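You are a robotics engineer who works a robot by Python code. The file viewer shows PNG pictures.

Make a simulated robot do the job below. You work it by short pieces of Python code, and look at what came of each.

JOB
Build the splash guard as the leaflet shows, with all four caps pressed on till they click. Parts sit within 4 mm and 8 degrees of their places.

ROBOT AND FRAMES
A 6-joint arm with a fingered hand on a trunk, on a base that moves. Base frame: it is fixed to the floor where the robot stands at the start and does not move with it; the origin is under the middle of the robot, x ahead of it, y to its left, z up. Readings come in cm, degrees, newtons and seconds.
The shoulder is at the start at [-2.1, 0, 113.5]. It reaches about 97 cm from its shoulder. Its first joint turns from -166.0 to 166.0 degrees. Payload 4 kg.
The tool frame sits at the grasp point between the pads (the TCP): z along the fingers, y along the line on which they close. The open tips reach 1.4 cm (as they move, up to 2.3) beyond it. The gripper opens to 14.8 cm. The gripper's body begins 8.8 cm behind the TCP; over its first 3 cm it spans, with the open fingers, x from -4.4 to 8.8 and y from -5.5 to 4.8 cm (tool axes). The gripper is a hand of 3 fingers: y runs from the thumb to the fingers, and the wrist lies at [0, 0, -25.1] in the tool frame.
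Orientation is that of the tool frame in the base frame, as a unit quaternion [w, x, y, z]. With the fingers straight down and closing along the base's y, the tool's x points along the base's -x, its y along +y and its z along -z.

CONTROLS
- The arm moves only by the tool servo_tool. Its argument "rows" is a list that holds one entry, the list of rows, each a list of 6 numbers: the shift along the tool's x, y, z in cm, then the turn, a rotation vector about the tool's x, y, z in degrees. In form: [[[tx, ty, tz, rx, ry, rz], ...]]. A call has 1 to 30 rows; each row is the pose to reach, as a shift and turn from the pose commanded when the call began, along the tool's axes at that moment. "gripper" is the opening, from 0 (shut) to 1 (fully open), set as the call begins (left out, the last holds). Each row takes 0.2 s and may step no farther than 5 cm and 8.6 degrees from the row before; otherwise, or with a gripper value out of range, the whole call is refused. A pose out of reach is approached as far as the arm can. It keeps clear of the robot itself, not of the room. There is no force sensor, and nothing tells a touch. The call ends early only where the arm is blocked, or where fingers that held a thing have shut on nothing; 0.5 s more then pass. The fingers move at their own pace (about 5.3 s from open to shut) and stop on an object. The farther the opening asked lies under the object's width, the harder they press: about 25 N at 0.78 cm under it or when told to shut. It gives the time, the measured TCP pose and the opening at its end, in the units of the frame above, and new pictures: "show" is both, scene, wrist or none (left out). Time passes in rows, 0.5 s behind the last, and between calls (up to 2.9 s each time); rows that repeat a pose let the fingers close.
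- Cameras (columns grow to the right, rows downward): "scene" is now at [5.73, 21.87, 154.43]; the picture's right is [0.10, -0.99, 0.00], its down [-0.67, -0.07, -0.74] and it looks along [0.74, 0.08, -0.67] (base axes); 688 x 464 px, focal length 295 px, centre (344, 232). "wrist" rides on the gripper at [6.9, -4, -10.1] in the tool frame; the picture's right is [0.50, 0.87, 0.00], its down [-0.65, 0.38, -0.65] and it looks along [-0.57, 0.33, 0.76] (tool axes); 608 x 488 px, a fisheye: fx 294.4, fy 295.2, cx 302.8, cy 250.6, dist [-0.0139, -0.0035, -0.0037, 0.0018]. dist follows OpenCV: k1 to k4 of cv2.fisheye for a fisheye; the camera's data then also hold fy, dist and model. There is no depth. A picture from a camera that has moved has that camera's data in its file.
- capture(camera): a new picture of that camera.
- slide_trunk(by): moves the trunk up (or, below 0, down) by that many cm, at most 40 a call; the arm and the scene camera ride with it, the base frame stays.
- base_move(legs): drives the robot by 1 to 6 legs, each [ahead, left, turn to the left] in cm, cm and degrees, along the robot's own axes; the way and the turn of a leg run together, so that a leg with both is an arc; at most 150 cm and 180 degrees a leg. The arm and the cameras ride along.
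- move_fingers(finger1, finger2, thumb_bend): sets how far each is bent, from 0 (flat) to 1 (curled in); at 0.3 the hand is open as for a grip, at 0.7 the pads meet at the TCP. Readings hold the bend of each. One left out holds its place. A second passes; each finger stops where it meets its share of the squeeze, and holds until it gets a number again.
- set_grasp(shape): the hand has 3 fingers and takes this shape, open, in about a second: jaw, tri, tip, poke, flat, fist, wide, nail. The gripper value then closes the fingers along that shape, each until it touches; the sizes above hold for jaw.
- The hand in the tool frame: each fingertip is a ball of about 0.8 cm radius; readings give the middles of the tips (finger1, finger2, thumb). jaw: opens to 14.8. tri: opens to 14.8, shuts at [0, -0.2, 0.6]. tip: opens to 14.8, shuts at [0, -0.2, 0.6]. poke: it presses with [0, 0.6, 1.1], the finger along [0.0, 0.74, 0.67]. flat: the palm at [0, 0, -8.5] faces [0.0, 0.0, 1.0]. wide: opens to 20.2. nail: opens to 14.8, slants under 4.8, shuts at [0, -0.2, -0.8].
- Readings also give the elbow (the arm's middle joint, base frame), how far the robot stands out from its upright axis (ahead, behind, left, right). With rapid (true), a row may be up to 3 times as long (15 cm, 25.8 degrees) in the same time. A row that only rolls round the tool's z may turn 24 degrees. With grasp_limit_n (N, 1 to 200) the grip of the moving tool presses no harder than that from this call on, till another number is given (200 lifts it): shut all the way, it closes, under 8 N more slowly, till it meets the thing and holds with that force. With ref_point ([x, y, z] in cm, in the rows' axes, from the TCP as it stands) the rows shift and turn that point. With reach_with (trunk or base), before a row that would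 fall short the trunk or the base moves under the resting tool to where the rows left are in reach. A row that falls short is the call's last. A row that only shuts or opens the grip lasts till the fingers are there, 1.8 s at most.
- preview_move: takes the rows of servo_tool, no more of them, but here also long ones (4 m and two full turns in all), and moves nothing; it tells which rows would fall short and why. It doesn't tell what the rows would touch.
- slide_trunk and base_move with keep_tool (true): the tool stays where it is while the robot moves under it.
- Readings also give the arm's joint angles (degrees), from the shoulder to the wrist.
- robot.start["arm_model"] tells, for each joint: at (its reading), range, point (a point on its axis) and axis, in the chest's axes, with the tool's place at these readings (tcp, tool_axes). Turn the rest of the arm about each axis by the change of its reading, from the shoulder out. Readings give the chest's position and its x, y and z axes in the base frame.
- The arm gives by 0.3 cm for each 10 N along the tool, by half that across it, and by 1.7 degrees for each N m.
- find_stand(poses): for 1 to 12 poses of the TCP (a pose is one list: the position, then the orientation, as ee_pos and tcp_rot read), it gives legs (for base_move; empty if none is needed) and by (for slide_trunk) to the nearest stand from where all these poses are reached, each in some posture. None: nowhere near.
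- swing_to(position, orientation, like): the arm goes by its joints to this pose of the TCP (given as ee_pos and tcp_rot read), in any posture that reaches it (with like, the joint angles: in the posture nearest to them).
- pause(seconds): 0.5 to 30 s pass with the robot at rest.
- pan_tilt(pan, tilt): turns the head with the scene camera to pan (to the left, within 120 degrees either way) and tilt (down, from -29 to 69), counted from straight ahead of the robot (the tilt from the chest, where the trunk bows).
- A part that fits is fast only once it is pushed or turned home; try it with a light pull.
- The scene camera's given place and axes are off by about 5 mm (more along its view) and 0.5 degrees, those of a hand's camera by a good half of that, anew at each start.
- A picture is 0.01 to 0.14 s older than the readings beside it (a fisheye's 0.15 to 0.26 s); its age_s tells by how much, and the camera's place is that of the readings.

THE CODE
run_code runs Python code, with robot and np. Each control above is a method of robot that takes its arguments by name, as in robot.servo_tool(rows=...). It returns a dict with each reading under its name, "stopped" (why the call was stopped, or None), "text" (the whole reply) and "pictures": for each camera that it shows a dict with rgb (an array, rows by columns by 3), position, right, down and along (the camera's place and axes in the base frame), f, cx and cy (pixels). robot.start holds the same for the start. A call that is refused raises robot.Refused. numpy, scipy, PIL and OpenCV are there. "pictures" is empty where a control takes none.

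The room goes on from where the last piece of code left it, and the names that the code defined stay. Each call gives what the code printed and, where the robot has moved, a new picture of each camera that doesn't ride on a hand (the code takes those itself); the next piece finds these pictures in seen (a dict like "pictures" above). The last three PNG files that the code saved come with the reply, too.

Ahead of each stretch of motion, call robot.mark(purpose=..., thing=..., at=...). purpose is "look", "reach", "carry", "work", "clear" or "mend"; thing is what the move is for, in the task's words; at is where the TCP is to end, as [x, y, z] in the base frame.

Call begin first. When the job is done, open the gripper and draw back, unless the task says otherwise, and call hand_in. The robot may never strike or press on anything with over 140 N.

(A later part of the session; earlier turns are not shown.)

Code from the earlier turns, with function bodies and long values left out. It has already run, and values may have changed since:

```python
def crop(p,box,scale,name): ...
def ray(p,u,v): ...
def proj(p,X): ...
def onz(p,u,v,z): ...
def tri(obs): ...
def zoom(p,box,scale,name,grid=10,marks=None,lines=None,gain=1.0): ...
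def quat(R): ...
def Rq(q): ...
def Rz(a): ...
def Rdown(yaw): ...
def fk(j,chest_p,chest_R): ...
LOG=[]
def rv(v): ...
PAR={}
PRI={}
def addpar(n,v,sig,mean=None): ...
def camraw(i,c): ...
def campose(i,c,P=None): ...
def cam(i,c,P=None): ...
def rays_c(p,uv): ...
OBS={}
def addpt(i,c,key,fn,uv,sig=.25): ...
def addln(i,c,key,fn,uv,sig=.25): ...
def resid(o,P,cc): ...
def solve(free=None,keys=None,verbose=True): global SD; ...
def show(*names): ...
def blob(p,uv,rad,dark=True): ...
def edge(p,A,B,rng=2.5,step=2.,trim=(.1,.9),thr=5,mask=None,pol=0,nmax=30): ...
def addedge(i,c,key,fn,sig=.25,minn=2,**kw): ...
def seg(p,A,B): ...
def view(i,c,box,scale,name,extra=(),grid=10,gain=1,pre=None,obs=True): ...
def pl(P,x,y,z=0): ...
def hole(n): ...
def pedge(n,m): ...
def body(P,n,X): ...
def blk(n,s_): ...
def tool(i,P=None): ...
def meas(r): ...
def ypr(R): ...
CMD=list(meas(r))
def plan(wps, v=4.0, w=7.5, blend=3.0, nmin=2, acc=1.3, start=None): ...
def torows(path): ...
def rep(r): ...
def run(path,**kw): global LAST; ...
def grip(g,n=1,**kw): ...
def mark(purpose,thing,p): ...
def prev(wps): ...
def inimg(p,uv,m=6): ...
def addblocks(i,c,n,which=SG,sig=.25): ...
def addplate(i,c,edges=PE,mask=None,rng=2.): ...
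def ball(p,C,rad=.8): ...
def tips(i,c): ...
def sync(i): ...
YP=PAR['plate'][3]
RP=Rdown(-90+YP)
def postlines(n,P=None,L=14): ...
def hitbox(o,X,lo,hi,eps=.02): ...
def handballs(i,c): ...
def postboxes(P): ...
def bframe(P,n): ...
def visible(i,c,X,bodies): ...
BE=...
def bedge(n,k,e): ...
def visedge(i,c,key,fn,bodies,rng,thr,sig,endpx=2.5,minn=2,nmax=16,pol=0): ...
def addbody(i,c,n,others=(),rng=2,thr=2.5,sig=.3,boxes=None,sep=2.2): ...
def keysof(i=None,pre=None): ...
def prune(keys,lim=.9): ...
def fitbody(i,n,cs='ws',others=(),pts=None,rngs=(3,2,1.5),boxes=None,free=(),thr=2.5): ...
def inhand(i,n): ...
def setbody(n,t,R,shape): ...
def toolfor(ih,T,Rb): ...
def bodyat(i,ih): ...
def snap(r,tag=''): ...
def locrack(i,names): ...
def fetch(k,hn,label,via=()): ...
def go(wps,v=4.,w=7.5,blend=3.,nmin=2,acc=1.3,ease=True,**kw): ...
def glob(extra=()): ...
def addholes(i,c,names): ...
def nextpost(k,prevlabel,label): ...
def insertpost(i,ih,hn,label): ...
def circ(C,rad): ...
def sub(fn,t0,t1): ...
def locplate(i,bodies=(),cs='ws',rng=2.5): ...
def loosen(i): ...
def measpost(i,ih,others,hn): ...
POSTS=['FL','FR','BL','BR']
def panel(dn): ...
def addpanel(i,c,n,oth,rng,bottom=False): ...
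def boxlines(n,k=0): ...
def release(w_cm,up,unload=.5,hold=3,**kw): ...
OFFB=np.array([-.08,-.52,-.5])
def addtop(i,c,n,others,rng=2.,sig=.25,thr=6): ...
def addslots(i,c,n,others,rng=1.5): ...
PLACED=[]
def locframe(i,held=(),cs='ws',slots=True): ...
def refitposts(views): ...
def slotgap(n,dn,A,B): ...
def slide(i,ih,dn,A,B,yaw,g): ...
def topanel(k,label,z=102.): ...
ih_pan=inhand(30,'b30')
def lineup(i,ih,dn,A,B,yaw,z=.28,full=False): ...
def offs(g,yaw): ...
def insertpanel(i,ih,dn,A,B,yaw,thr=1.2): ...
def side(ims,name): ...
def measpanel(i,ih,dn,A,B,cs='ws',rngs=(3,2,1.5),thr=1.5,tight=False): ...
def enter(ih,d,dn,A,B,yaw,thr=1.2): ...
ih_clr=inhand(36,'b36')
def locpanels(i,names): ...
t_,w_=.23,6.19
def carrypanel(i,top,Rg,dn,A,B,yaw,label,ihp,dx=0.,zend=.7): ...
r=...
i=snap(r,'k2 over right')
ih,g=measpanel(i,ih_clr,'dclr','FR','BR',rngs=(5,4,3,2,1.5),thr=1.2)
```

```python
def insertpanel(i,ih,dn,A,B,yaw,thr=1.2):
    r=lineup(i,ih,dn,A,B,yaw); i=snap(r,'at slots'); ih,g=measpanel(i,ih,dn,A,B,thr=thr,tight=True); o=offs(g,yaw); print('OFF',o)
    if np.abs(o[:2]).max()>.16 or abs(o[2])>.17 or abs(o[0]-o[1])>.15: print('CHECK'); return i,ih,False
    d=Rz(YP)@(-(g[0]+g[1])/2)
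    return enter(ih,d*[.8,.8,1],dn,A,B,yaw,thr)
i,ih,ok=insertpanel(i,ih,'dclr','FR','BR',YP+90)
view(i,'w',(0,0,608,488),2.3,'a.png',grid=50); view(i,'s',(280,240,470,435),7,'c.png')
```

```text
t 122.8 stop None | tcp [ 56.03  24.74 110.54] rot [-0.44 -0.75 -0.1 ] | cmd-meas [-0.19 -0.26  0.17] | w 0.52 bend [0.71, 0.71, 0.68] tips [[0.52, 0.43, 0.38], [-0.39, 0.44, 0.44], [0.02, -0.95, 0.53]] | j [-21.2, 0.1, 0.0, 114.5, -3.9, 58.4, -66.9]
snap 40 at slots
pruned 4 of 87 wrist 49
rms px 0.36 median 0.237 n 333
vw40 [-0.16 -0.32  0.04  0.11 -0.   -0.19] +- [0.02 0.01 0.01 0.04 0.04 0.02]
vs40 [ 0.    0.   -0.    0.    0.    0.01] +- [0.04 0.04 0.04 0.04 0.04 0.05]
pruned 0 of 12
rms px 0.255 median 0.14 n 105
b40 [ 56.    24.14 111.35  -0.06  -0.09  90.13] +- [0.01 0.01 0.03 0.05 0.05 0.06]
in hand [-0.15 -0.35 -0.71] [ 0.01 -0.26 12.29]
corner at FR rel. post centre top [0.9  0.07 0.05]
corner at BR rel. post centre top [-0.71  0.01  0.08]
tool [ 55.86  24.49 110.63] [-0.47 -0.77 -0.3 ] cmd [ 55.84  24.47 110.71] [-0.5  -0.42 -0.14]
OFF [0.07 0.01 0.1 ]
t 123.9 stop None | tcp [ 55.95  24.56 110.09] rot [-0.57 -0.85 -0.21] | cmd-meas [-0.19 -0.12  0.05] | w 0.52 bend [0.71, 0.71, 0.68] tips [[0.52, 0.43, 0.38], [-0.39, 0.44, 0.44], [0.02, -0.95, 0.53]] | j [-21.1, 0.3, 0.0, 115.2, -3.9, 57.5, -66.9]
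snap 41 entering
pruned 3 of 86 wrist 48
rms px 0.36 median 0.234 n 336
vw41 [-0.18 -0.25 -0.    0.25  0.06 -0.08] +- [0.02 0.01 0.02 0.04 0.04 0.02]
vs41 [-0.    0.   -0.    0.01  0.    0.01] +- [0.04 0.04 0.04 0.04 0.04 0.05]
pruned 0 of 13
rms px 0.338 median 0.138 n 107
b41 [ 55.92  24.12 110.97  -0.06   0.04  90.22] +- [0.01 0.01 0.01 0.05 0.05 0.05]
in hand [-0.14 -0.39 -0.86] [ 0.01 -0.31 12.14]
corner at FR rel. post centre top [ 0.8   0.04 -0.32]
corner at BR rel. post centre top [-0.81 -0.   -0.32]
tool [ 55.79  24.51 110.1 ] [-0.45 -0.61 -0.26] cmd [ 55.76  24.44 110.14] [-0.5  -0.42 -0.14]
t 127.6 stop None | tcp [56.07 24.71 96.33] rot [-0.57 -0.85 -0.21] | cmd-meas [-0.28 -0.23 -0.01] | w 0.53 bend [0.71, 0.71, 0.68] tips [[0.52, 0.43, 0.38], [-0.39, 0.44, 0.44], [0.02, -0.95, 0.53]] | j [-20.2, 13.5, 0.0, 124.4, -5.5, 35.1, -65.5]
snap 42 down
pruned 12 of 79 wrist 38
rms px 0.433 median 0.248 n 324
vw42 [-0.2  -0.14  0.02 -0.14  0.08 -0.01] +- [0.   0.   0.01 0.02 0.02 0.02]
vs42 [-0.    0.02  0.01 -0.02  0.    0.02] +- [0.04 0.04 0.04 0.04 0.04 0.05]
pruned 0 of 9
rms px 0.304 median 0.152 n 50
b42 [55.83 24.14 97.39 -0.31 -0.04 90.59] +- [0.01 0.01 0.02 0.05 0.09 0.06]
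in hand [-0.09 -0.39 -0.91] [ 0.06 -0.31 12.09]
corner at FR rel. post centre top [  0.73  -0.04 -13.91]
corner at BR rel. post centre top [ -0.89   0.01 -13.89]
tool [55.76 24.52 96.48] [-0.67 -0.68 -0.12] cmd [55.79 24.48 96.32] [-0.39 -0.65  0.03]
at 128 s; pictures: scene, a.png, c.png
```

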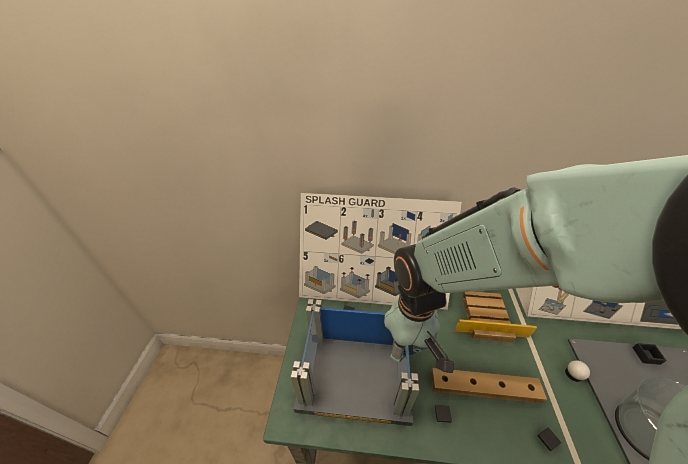

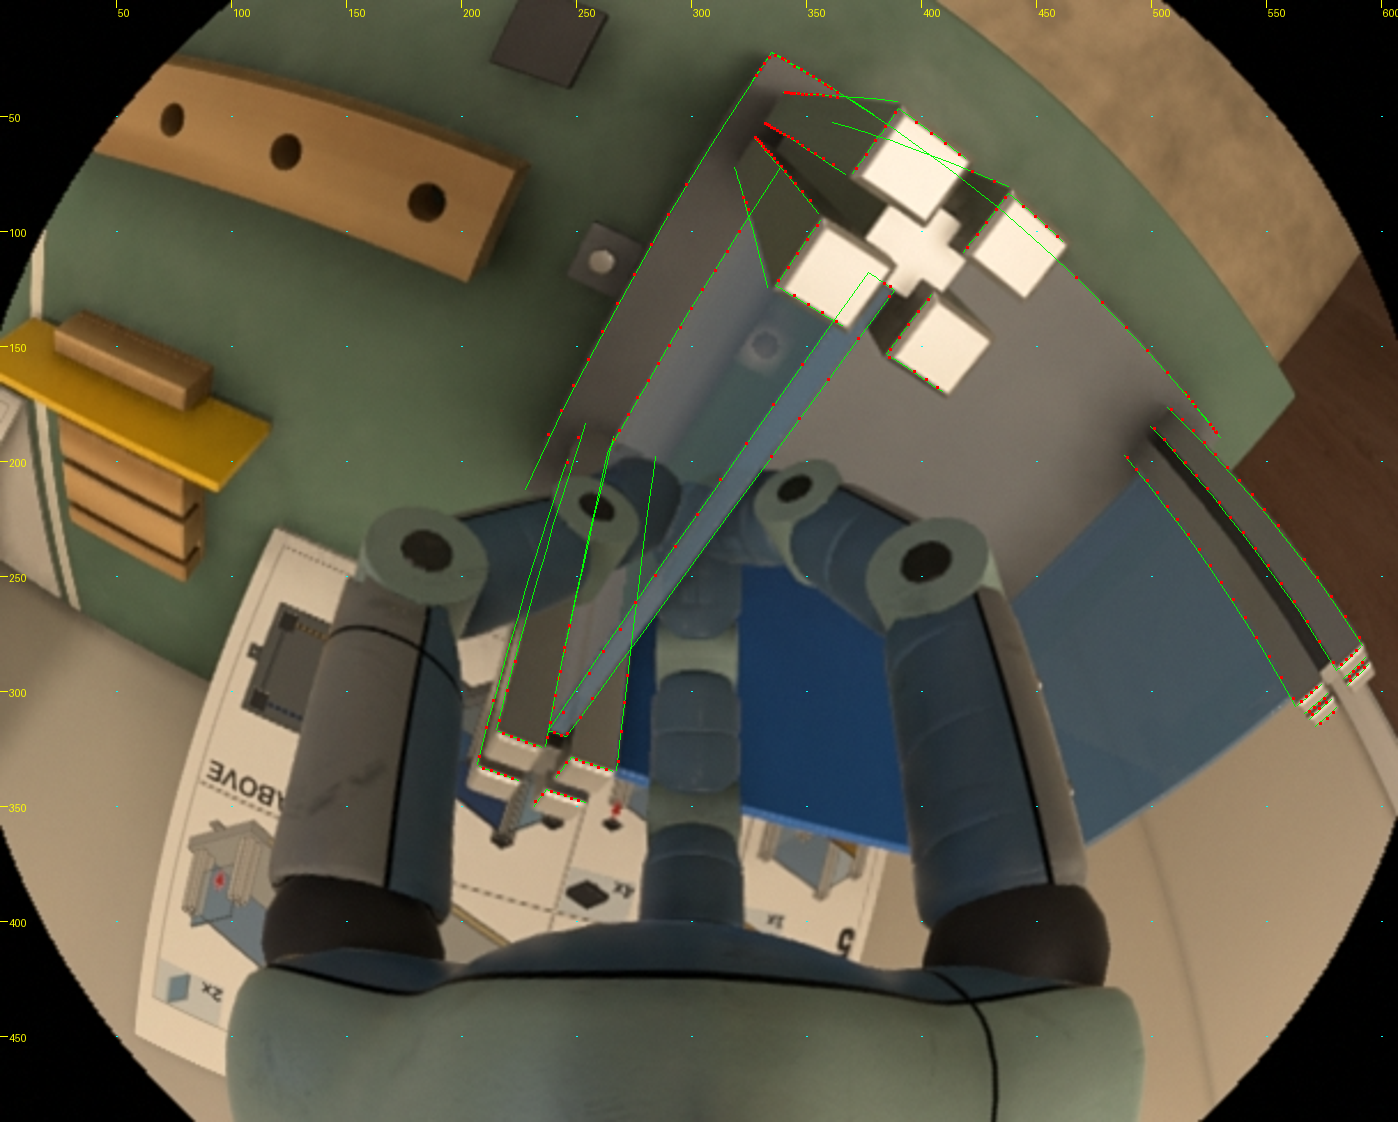

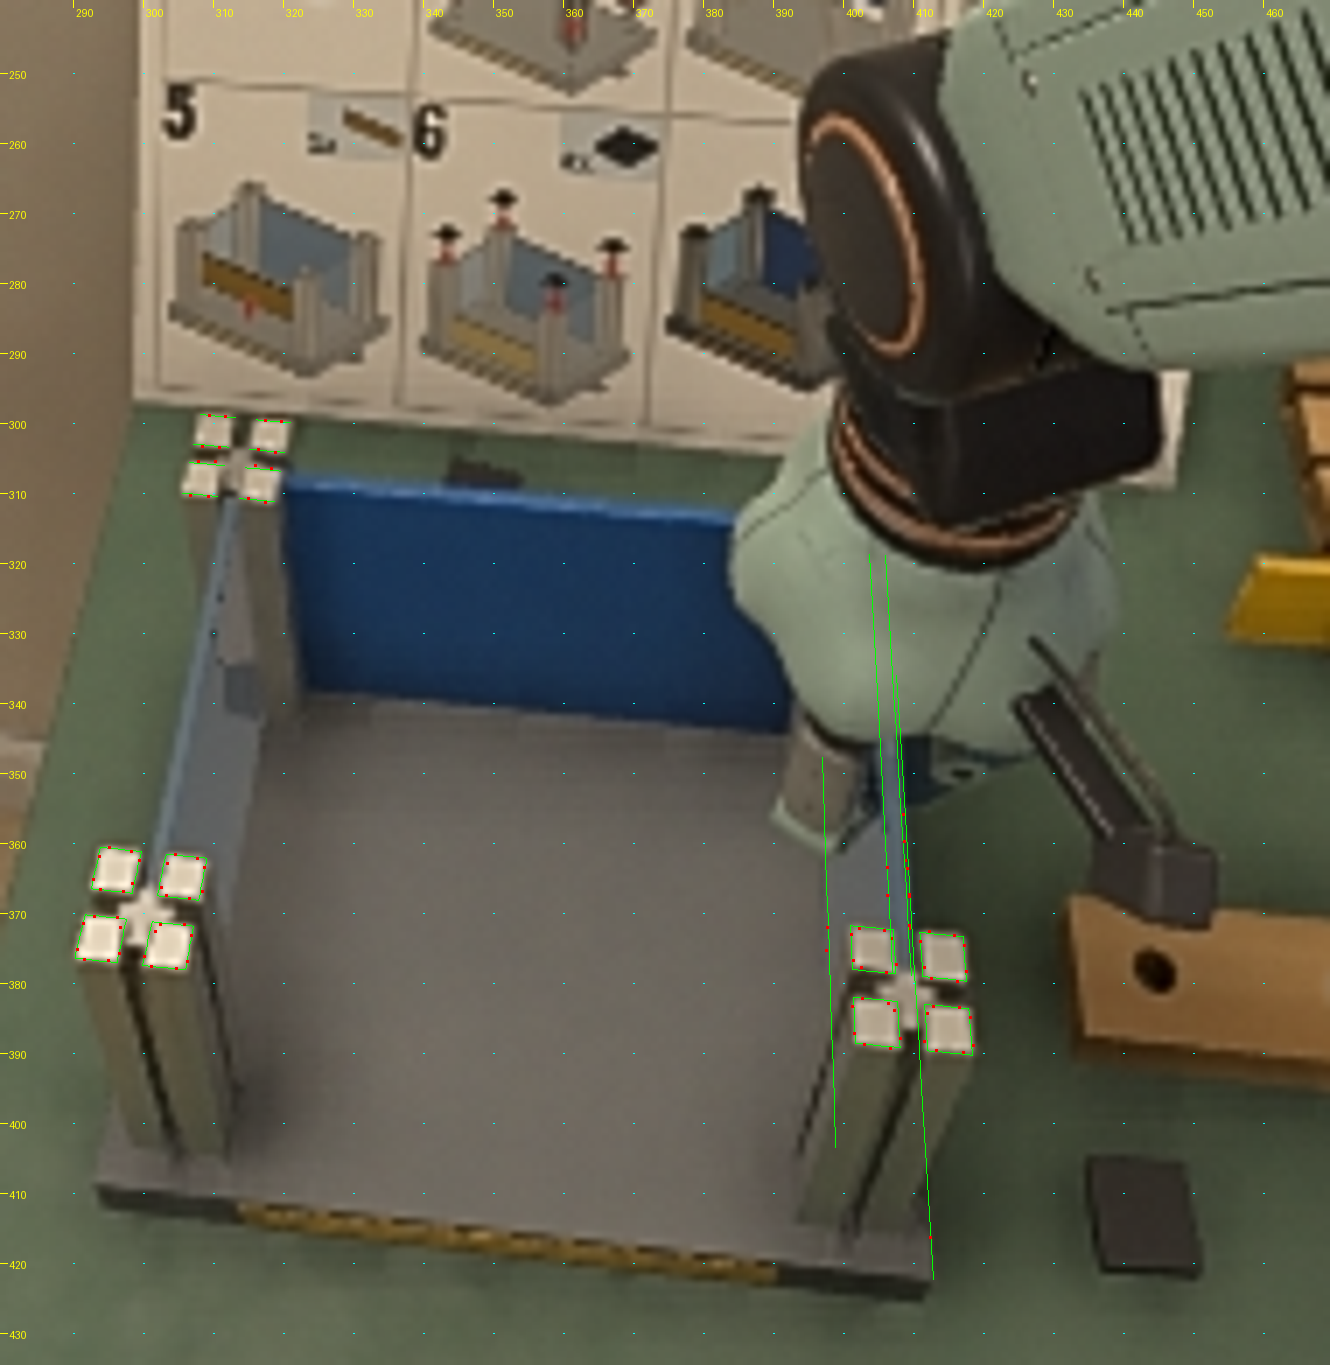

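```python
mark('clear','clear side panel 2',[CMD[0][0],CMD[0][1],102])
setbody('Pright',pl(PAR,0,-10,13),Rz(YP+90),panel('dclr')); PLACED.append('Pright')
r=go([(CMD[0]+[0,0,.05],None)],nmin=2,ease=False,gripper=2.2/14.8); assert r['grip_width']>1.8
CMD[0]=CMD[0]+[.25,.2,0]
tgt=PAR['yel'][:3]-RP@OFFB
mark('reach','yellow front strip',tgt)
r=go([([CMD[0][0],CMD[0][1],102.3],None),([59,17,102],Rdown(-25)),(tgt+[0,1,7],RP),(tgt+[0,0,2.7],RP)],acc=1.,v=3.5,blend=2.5)
i=snap(r,'over yellow'); loosen(i)
locpanels(i,['yel'])
view(i,'w',(130,0,520,340),3.6,'a.png',extra=boxlines('yel'))
```

```text
t 128.8 stop None | tcp [56.02 24.79 96.15] rot [-0.57 -0.85 -0.21] | cmd-meas [-0.23 -0.32  0.22] | w 2.24 bend [0.65, 0.64, 0.64] tips [[1.64, 0.93, 0.64], [-1.57, 0.98, 0.6], [-0.08, -1.91, 0.6]] | j [-20.2, 13.6, 0.0, 124.5, -5.5, 34.9, -65.4]
t 133.0 stop None | tcp [70.12 -0.18 89.6 ] rot [  0.07  -0.09 -89.27] | cmd-meas [-0.03  0.1  -0.08] | w 2.27 bend [0.64, 0.64, 0.64] tips [[1.6, 1.05, 0.59], [-1.57, 0.98, 0.6], [-0.08, -1.91, 0.6]] | j [12.9, 35.4, 0.0, 97.9, 2.6, 39.8, -15.7]
snap 43 over yellow
rms px 0.265 median 0.177 n 29
rms px 0.258 median 0.169 n 29
rms px 0.259 median 0.162 n 30
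rms px 0.259 median 0.162 n 30
vw43 [-0.08 -0.01 -0.03  0.01  0.04 -0.02] +- [0.03 0.03 0.07 0.11 0.11 0.06]
[array([ 0.03, -0.52,  2.27])] [70.09 -0.19 89.58] [  0.11  -0.01 -89.18]
at 133 s; pictures: scene, a.png
```

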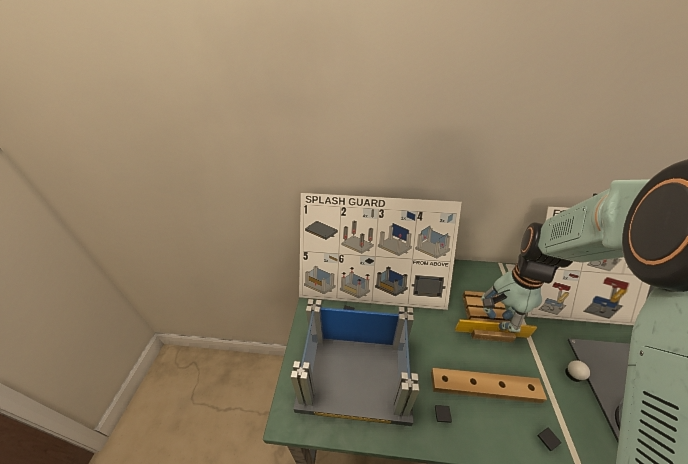

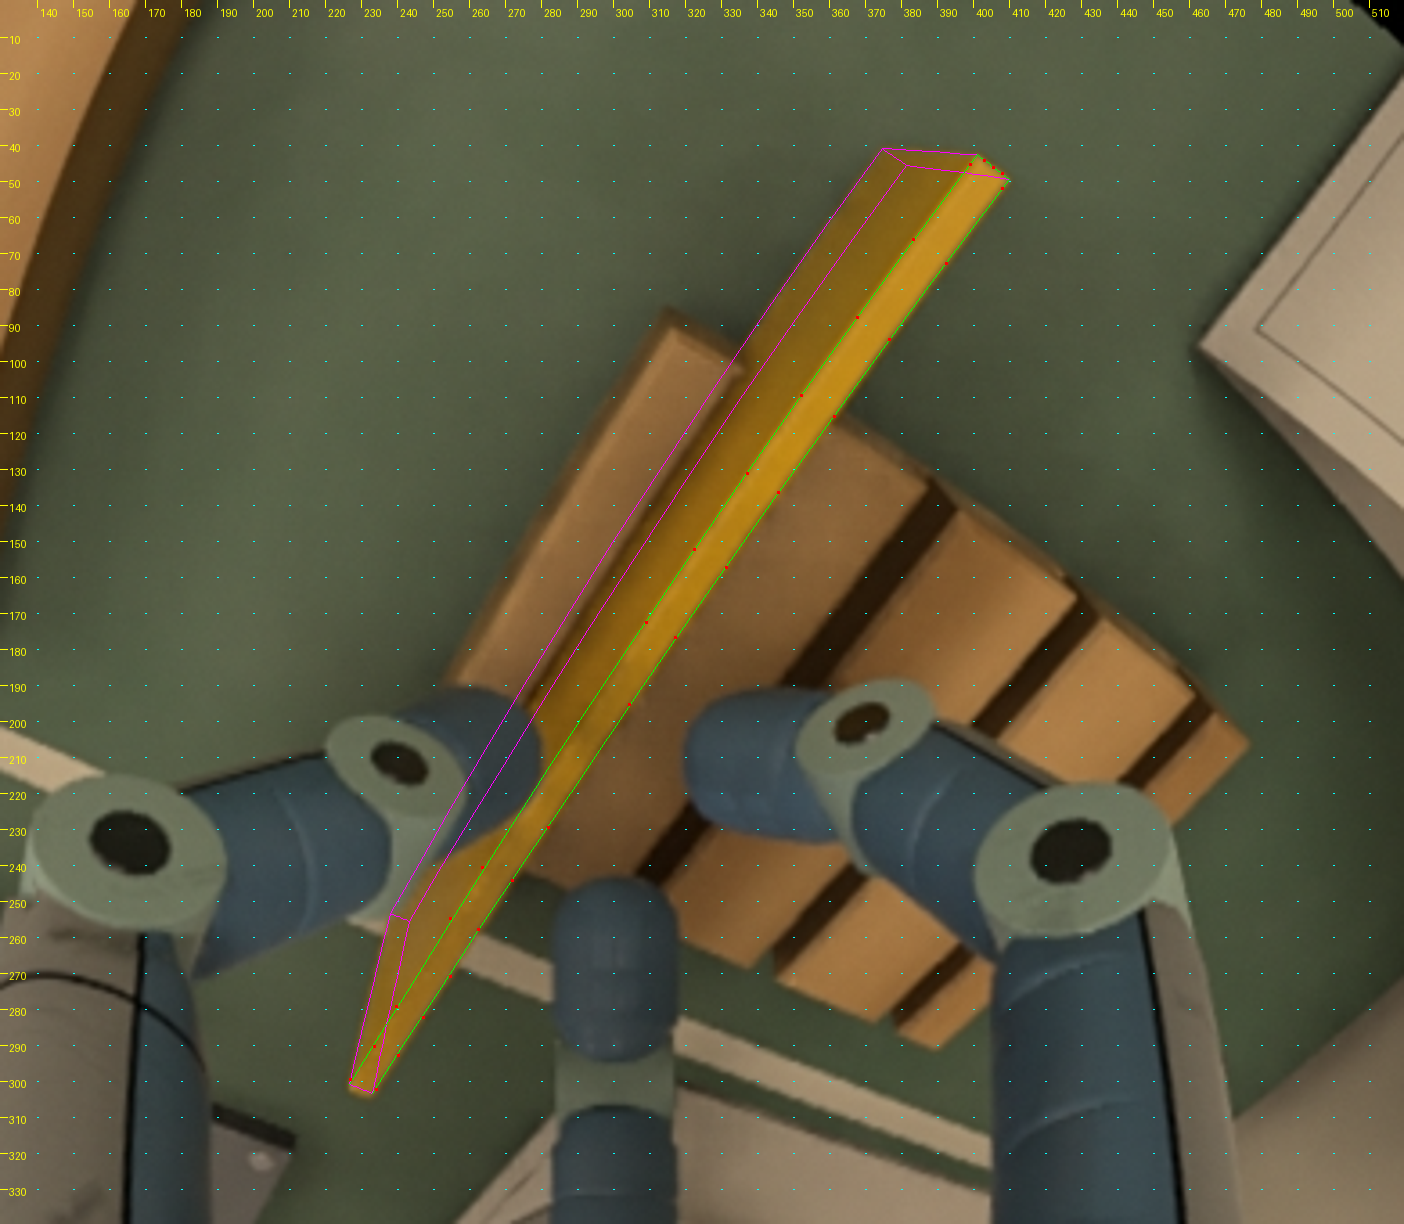

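```python
r=carrypanel(i,PAR['yel'][:3],RP,'dyel','FL','FR',YP,'yellow front strip between the front posts',ih_pan)
i=snap(r,'yellow over front')
ih,g=measpanel(i,ih_pan,'dyel','FL','FR',rngs=(5,4,3,2,1.5),thr=1.5)
view(i,'w',(150,0,500,360),4,'a.png'); view(i,'s',(270,280,460,435),7,'c.png')
```

```text
t 134.3 stop None | tcp [70.05  0.01 86.67] rot [  0.16  -0.02 -89.85] | cmd-meas [ 0.04 -0.08  0.15] | w 2.27 bend [0.64, 0.64, 0.64] tips [[1.6, 1.05, 0.59], [-1.57, 0.98, 0.6], [-0.08, -1.91, 0.6]] | j [12.7, 38.4, 0.0, 98.0, 2.7, 36.7, -15.2]
t 136.0 stop None | tcp [70.02  0.   86.65] rot [  0.07  -0.09 -89.85] | cmd-meas [ 0.06 -0.08  0.17] | w 0.61 bend [0.71, 0.71, 0.68] tips [[0.57, 0.44, 0.37], [-0.45, 0.44, 0.47], [0.02, -1.16, 0.52]] | j [12.7, 38.4, 0.0, 98.0, 2.7, 36.7, -15.2]
t 141.4 stop None | tcp [ 49.36  34.55 103.03] rot [ -0.44   0.38 -89.27] | cmd-meas [-0.09 -0.42  0.2 ] | w 0.64 bend [0.71, 0.71, 0.68] tips [[0.57, 0.44, 0.37], [-0.45, 0.44, 0.47], [0.02, -1.16, 0.52]] | j [-38.3, 6.0, 0.0, 122.6, -6.2, 46.7, 41.6]
snap 44 yellow over front
pruned 5 of 97 wrist 64
rms px 0.358 median 0.236 n 385
vw44 [-0.07  0.04  0.13 -0.1  -0.11 -0.06] +- [0.01 0.01 0.01 0.03 0.03 0.02]
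vs44 [ 0.    0.02 -0.01 -0.03 -0.    0.01] +- [0.04 0.04 0.04 0.04 0.04 0.05]
pruned 0 of 11
rms px 0.266 median 0.143 n 90
b44 [ 48.98  34.42 104.09  -0.72  -0.1    0.89] +- [0.01 0.02 0.03 0.22 0.13 0.07]
in hand [ 0.07 -0.39 -0.88] [ 0.05 -0.35  4.12]
corner at FL rel. post centre top [ 0.02 -0.47  0.68]
corner at FR rel. post centre top [0.21 1.1  0.92]
tool [ 49.36  34.35 103.21] [ -0.5    0.42 -89.3 ] cmd [ 49.27  34.13 103.23] [ -0.43   0.52 -88.98]
at 141 s; pictures: scene, a.png, c.png
```

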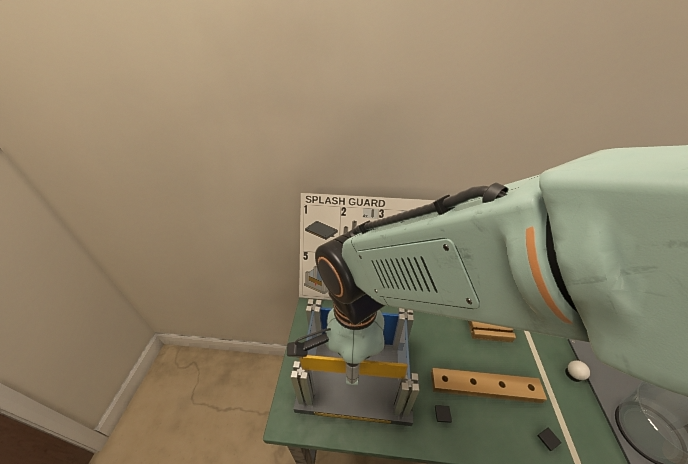

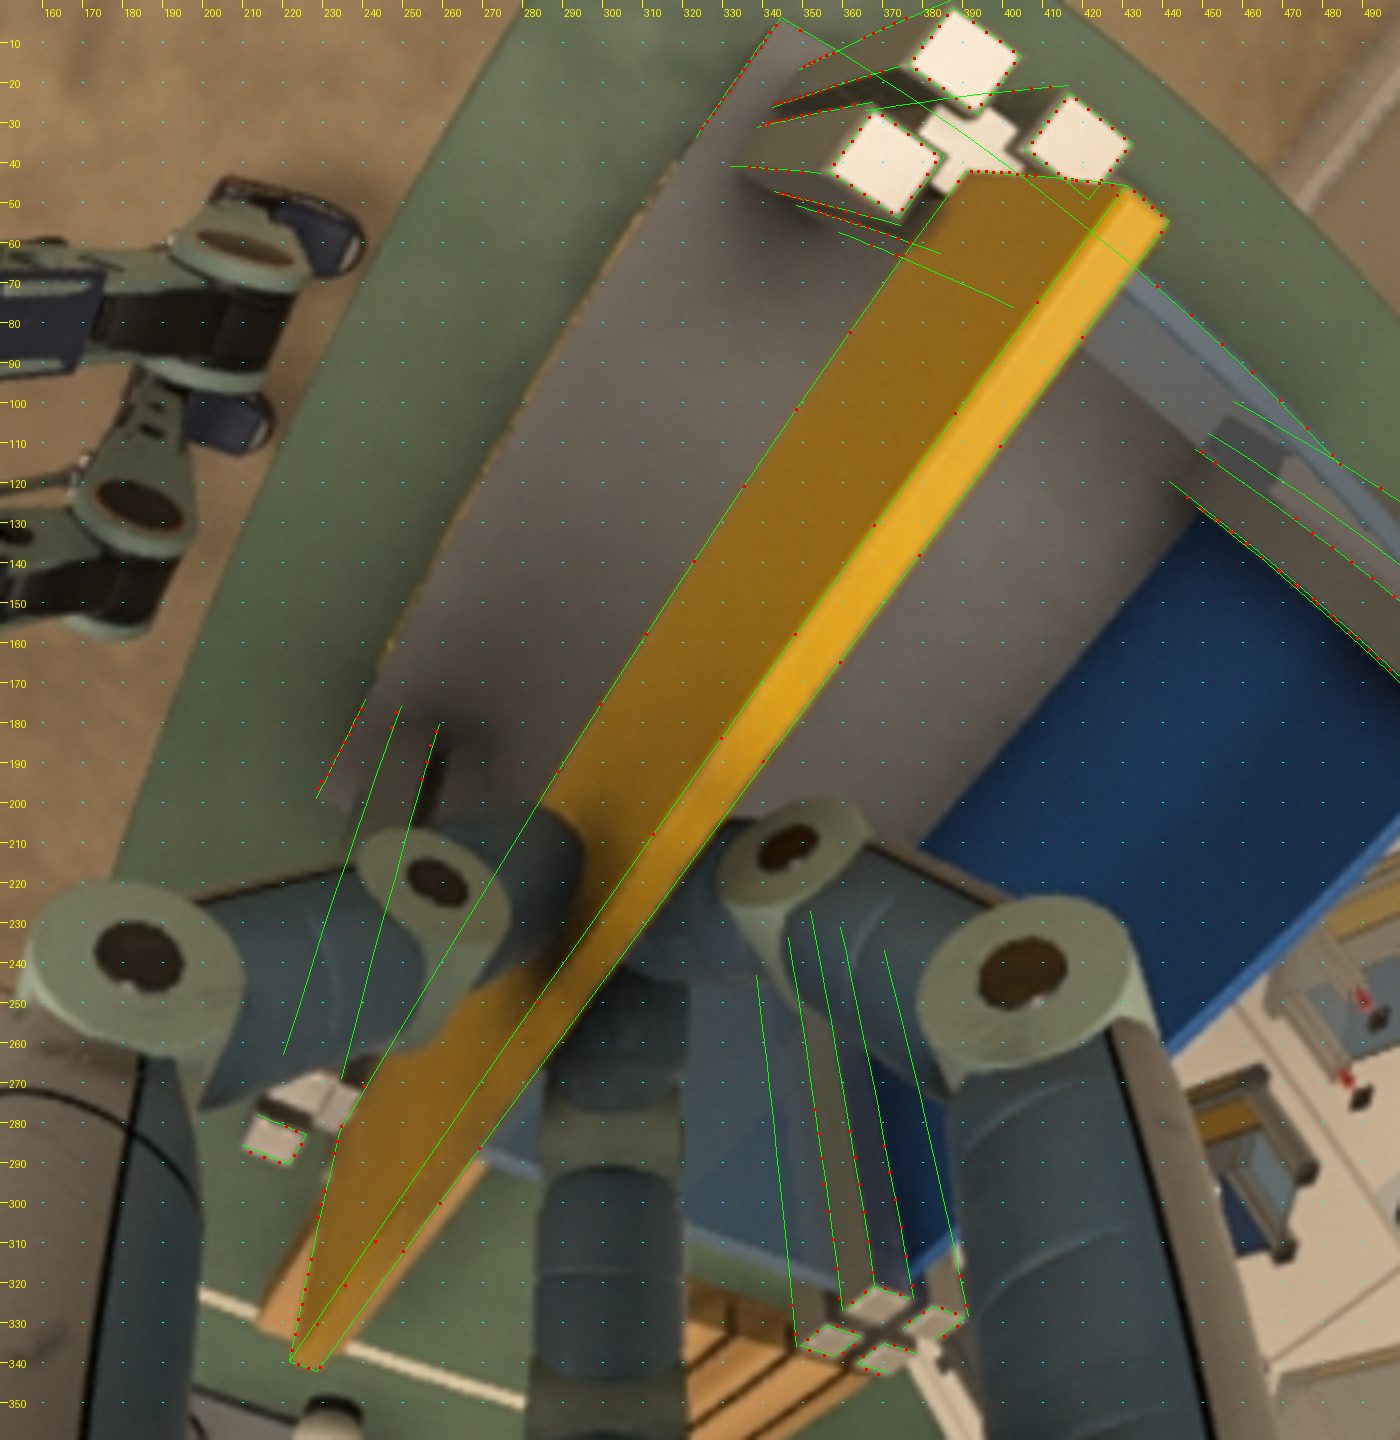

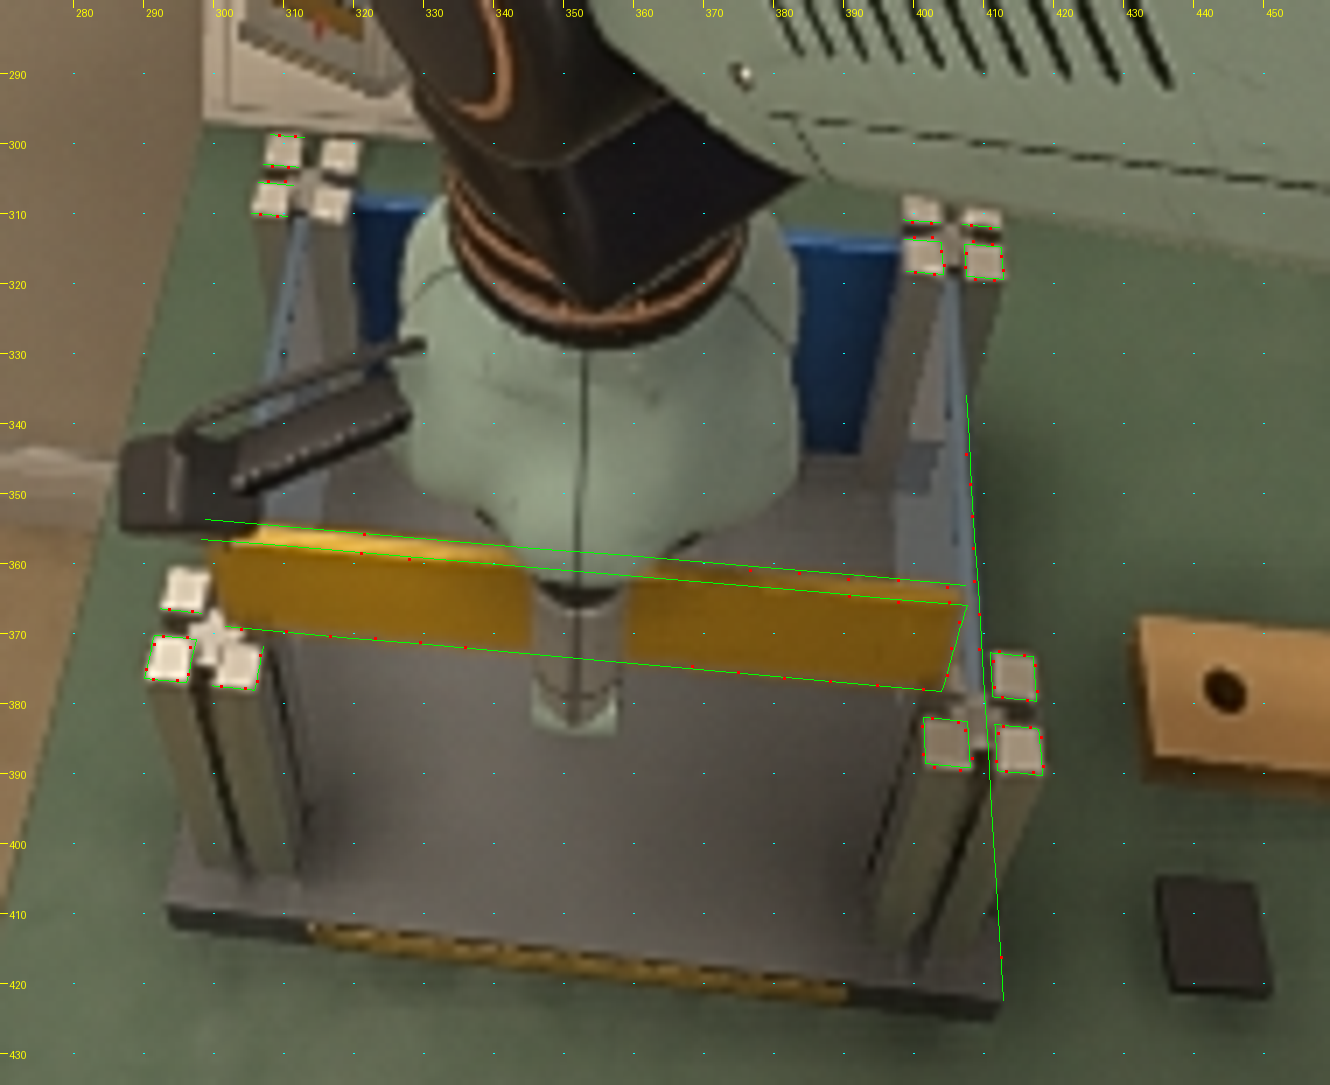

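```python
prev([(CMD[0]-[0,0,7],CMD[1]),(CMD[0]-[0,0,15],CMD[1])])
i,ih,ok=insertpanel(i,ih,'dyel','FL','FR',YP,thr=1.5)
view(i,'w',(0,0,608,488),2.3,'a.png',grid=50); view(i,'s',(270,280,460,435),7,'c.png')
```

```text
every row is in reach
fingertips at the last pose, as now bent (base frame): [[39.2, 46.5, 87.6], [39.5, 45.5, 87.5], [37.9, 45.5, 87.5]]
t 142.7 stop None | tcp [ 49.29  34.12 102.5 ] rot [ -0.03   0.41 -89.69] | cmd-meas [-0.04 -0.14  0.19] | w 0.64 bend [0.71, 0.71, 0.68] tips [[0.57, 0.44, 0.37], [-0.45, 0.44, 0.47], [0.02, -1.16, 0.52]] | j [-37.5, 6.0, 0.0, 123.7, -5.7, 45.3, 41.0]
snap 45 at slots
pruned 7 of 97 wrist 58
rms px 0.355 median 0.207 n 369
vw45 [ 0.06  0.01  0.01 -0.06  0.05  0.02] +- [0.01 0.01 0.01 0.03 0.03 0.02]
vs45 [ 0.01  0.02 -0.01 -0.02  0.    0.01] +- [0.04 0.04 0.04 0.04 0.04 0.05]
pruned 0 of 11
rms px 0.285 median 0.132 n 86
b45 [ 48.91  33.99 103.45  -0.07  -0.03   0.19] +- [0.01 0.01 0.02 0.09 0.07 0.04]
in hand [ 0.06 -0.4  -0.88] [ 0.04 -0.35  4.12]
corner at FL rel. post centre top [ 0.06 -0.84  0.15]
corner at FR rel. post centre top [0.03 0.73 0.17]
tool [ 49.31  33.94 102.57] [  0.08   0.51 -89.72] cmd [ 49.25  33.98 102.69] [  0.23   0.52 -89.87]
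OFF [ 0.06  0.03 -0.06]
t 143.9 stop None | tcp [ 49.33  33.95 101.78] rot [ -0.03   0.41 -89.69] | cmd-meas [-0.11  0.08  0.26] | w 0.64 bend [0.71, 0.71, 0.68] tips [[0.57, 0.44, 0.37], [-0.45, 0.44, 0.47], [0.03, -1.05, 0.41]] | j [-37.5, 6.6, 0.0, 124.2, -5.8, 44.2, 41.1]
snap 46 entering
pruned 5 of 99 wrist 63
rms px 0.375 median 0.228 n 384
vw46 [-0.08 -0.02 -0.05  0.02  0.07 -0.01] +- [0.01 0.01 0.01 0.03 0.02 0.02]
vs46 [-0.    0.03 -0.   -0.04 -0.01  0.04] +- [0.04 0.04 0.04 0.04 0.04 0.05]
pruned 0 of 11
rms px 0.261 median 0.181 n 80
b46 [ 48.84  33.97 102.88  -0.07  -0.12   0.12] +- [0.01 0.01 0.02 0.09 0.07 0.04]
in hand [ 0.03 -0.43 -0.98] [ 0.02 -0.37  4.02]
corner at FL rel. post centre top [ 0.01 -0.86 -0.42]
corner at FR rel. post centre top [-0.05  0.71 -0.4 ]
tool [ 49.26  33.94 101.9 ] [  0.09   0.51 -89.75] cmd [ 49.22  34.03 102.04] [  0.23   0.52 -89.87]
t 147.6 stop None | tcp [49.32 34.11 88.25] rot [  0.4    0.6  -89.53] | cmd-meas [-0.04 -0.09 -0.04] | w 0.63 bend [0.71, 0.71, 0.68] tips [[0.57, 0.44, 0.37], [-0.45, 0.44, 0.47], [0.03, -1.05, 0.41]] | j [-35.8, 24.2, 0.0, 128.4, -9.5, 22.3, 43.8]
snap 47 down
pruned 3 of 47 wrist 8
rms px 0.221 median 0.12 n 120
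vw47 [-0.1  -0.04  0.   -0.02  0.05 -0.1 ] +- [0.02 0.04 0.08 0.11 0.09 0.06]
vs47 [-0.01  0.03  0.01 -0.    0.01 -0.04] +- [0.04 0.04 0.04 0.04 0.04 0.05]
pruned 0 of 8
rms px 0.224 median 0.126 n 57
b47 [48.86 34.18 89.28  0.09 -0.09  0.61] +- [0.01 0.05 0.03 0.09 0.08 0.05]
in hand [ 0.04 -0.39 -0.94] [ 0.02 -0.33  4.06]
corner at FL rel. post centre top [ -0.06  -0.64 -14.  ]
corner at FR rel. post centre top [  0.05   0.92 -14.02]
tool [49.23 34.15 88.34] [  0.27   0.59 -89.61] cmd [49.28 34.02 88.21] [  0.15   0.62 -89.35]
at 148 s; pictures: scene, a.png, c.png
```

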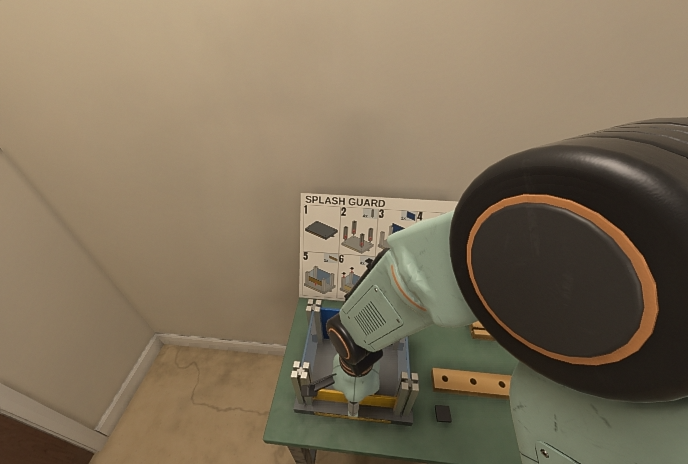

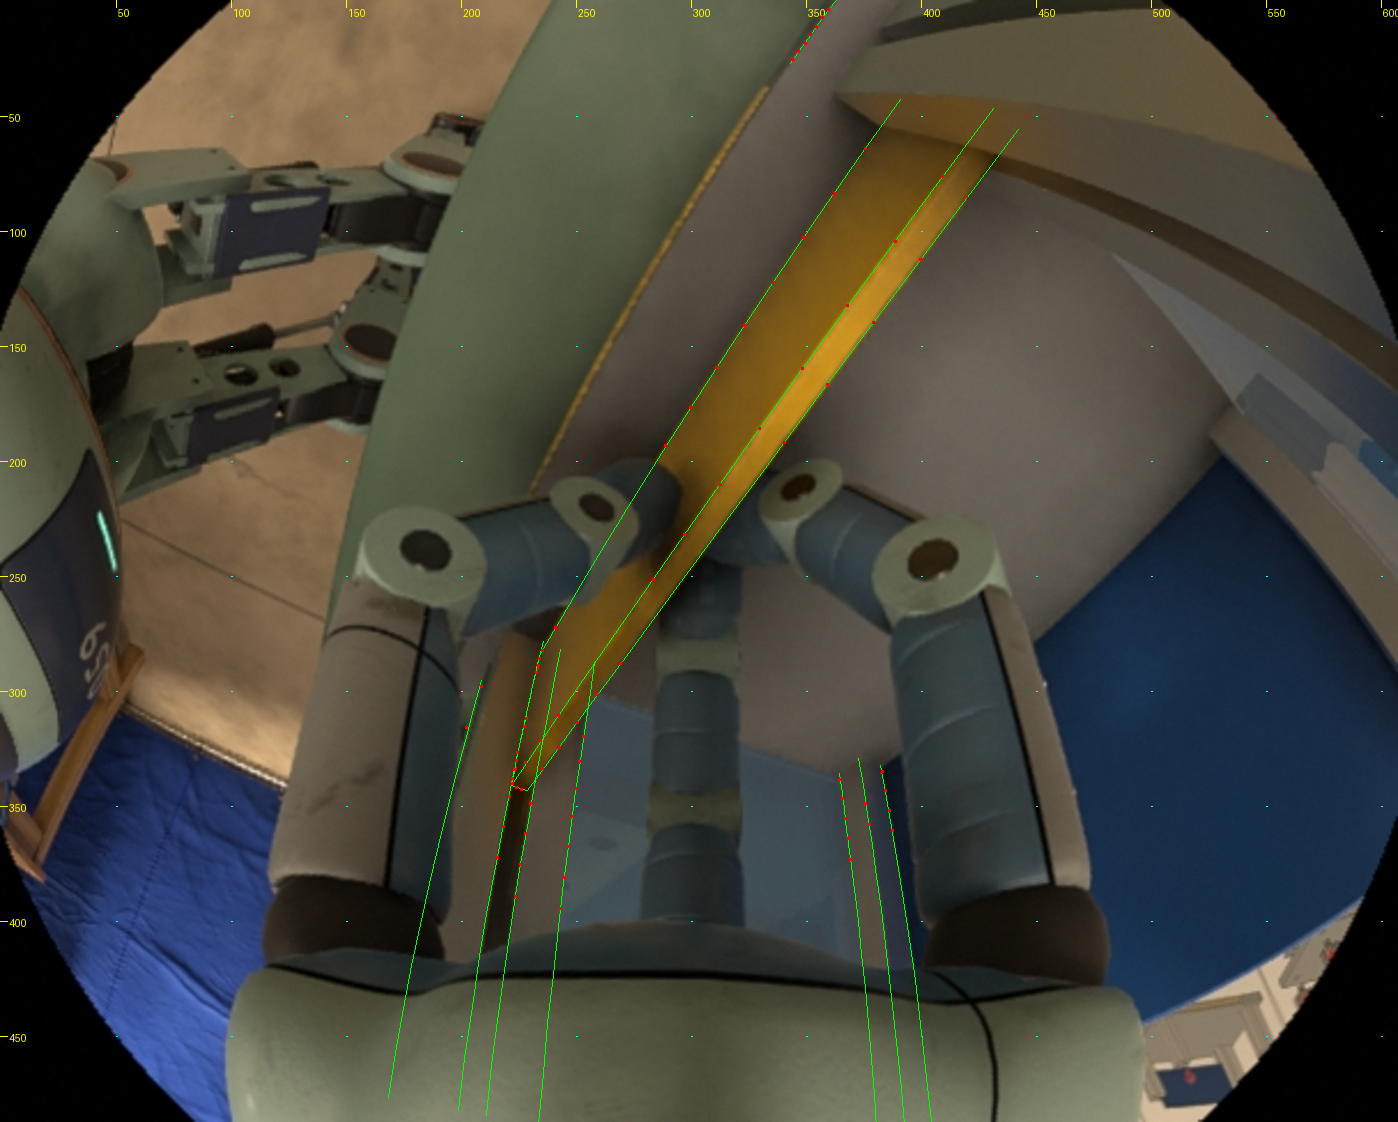

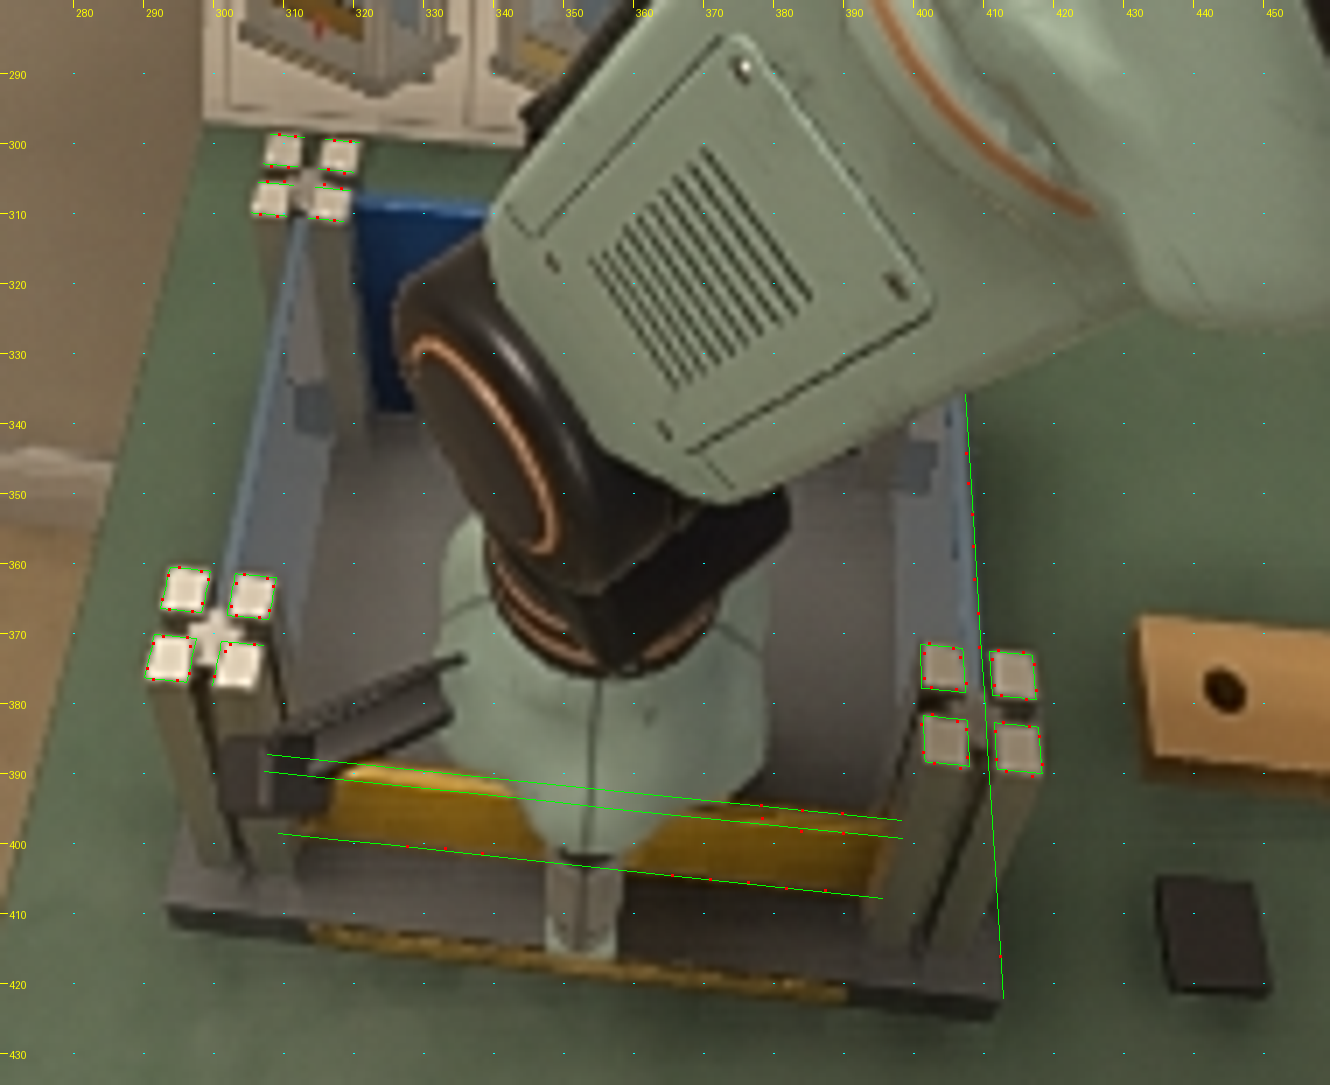

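```python
setbody('Pyel',pl(PAR,-7,0,5),Rz(YP),panel('dyel')); PLACED.append('Pyel')
for k in list(OBS):
    if k[2].startswith('rp') and 'e' in k[2][4:]: OBS[k]['sig']=.6
good=[0,1,2,4,5,6,8,10,15,17,18,19,20,26,29,30,31,34,35,36,39,40,41,44,45,46]
ks=[k for k in keysof(good) if k[2][0] in 'hTV' or k[2].startswith('pe') or k[2].startswith('rp')]
for m in POSTS: PRI[m]=(PRI[m][0],np.array([.5,.5,.5,.05,.05,1]))
old=PAR['postd']
for k in ks:
    if k[2].startswith('rp') and not OBS[k].get('w'):
        OBS[k]['w']=1; OBS[k]['fn']=(lambda f:(lambda P:f({'postd':np.array([1.44,.36]),**{n:P[n] for n in ('rp0','rp1','rp2','rp3')}})))(OBS[k]['fn'])
vs=sorted({'v%s%d'%(k[1],k[0]) for k in ks})
solve(['cw','cs','plate','topw','tops']+POSTS+['rp%d'%k for k in range(4)]+vs,ks)
show('cw','cs','plate','topw','tops')
for m in POSTS: print(m,PAR[m][:3]-hole(m)(PAR),PAR[m][3:])
for k in good:
    if 'vw%d'%k in vs: print(k,PAR['vw%d'%k],tool(k)[0]-meas(LOG[k]['r'])[0])
side([view(k,'w',(230,170,370,290),3.5,None,extra=tips(k,'w'),obs=False) for k in(26,33,38,43)],'a.png')
```

```text
rms px 0.272 median 0.137 n 6197
cw [ 0.07 -0.02 -0.38 -0.13 -0.12 -0.09] +- [0.03 0.12 0.14 0.03 0.04 0.05]
cs [ 0.24  0.47  0.83 -0.04 -0.53 -0.25] +- [0.06 0.14 0.13 0.05 0.06 0.05]
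plate [55.87 34.2  84.24  0.46] +- [0.03 0.03 0.19 0.06]
topw [1.42 0.38] +- [0. 0.]
tops [1.45 0.34] +- [0. 0.]
FL [ 0.05  0.06 13.99] [0.03 0.09 0.14]
FR [-0.    0.04 14.02] [-0.09  0.05  0.65]
BL [ 0.01  0.04 13.99] [ 0.03 -0.07  0.23]
BR [ 0.01 -0.01 13.93] [-0.04  0.    0.51]
0 [-0.04  0.02 -0.05 -0.03  0.08  0.01] [ 0.   -0.04  0.04]
1 [ 0.15  0.13 -0.02 -0.03 -0.11  0.02] [ 0.1   0.26 -0.12]
2 [-0.02 -0.03 -0.09  0.    0.04 -0.1 ] [0.07 0.06 0.01]
4 [ 0.03  0.07  0.    0.05 -0.03 -0.03] [ 0.1  -0.01 -0.08]
5 [-0.03 -0.03 -0.22 -0.07  0.05 -0.06] [ 0.09 -0.14 -0.06]
6 [ 0.06 -0.14 -0.04 -0.13 -0.02  0.  ] [ 0.04 -0.05  0.03]
8 [ 0.01 -0.09 -0.01 -0.03  0.02 -0.02] [0.07 0.02 0.06]
10 [ 0.02  0.   -0.07 -0.01 -0.01  0.02] [ 0.12 -0.06 -0.1 ]
15 [ 0.02 -0.01 -0.02 -0.01  0.02  0.02] [ 0.1  -0.09  0.05]
17 [ 0.05  0.06 -0.02  0.02  0.    0.08] [ 0.19 -0.06 -0.03]
18 [-0.04 -0.01 -0.01 -0.02  0.04 -0.  ] [ 0.06 -0.12  0.15]
19 [ 0.03 -0.05  0.09 -0.07 -0.    0.03] [ 0.11 -0.07  0.01]
20 [-0.01  0.05 -0.08  0.05 -0.01  0.02] [-0.   -0.07  0.05]
29 [-0.05 -0.11  0.04 -0.03 -0.07  0.04] [ 0.09 -0.01  0.09]
30 [-0.18  0.02  0.06 -0.03 -0.19  0.08] [ 0.05 -0.13  0.06]
31 [-0.12 -0.02  0.01  0.04 -0.17 -0.02] [ 0.04 -0.15  0.18]
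34 [ 0.02 -0.06  0.01  0.07  0.14 -0.03] [ 0.1  -0.08  0.08]
35 [-0.1  -0.12  0.11  0.04  0.05  0.03] [-0.   -0.08 -0.02]
36 [ 0.01 -0.01  0.05 -0.04  0.15  0.01] [0.14 0.02 0.2 ]
39 [-0.19 -0.07  0.04 -0.08 -0.01 -0.02] [ 0.04 -0.02  0.22]
40 [-0.01 -0.1   0.02 -0.02 -0.02 -0.2 ] [-0.02 -0.06  0.07]
41 [-0.04 -0.03 -0.02  0.12  0.03 -0.07] [-0.01  0.14 -0.01]
44 [-0.    0.07  0.1  -0.11 -0.03 -0.07] [ 0.05 -0.18  0.15]
45 [ 0.13  0.03 -0.02 -0.06  0.13  0.02] [ 0.06 -0.16  0.03]
46 [-0.02  0.   -0.07  0.    0.16 -0.  ] [-0.02  0.02  0.09]
at 148 s; pictures: a.png
```

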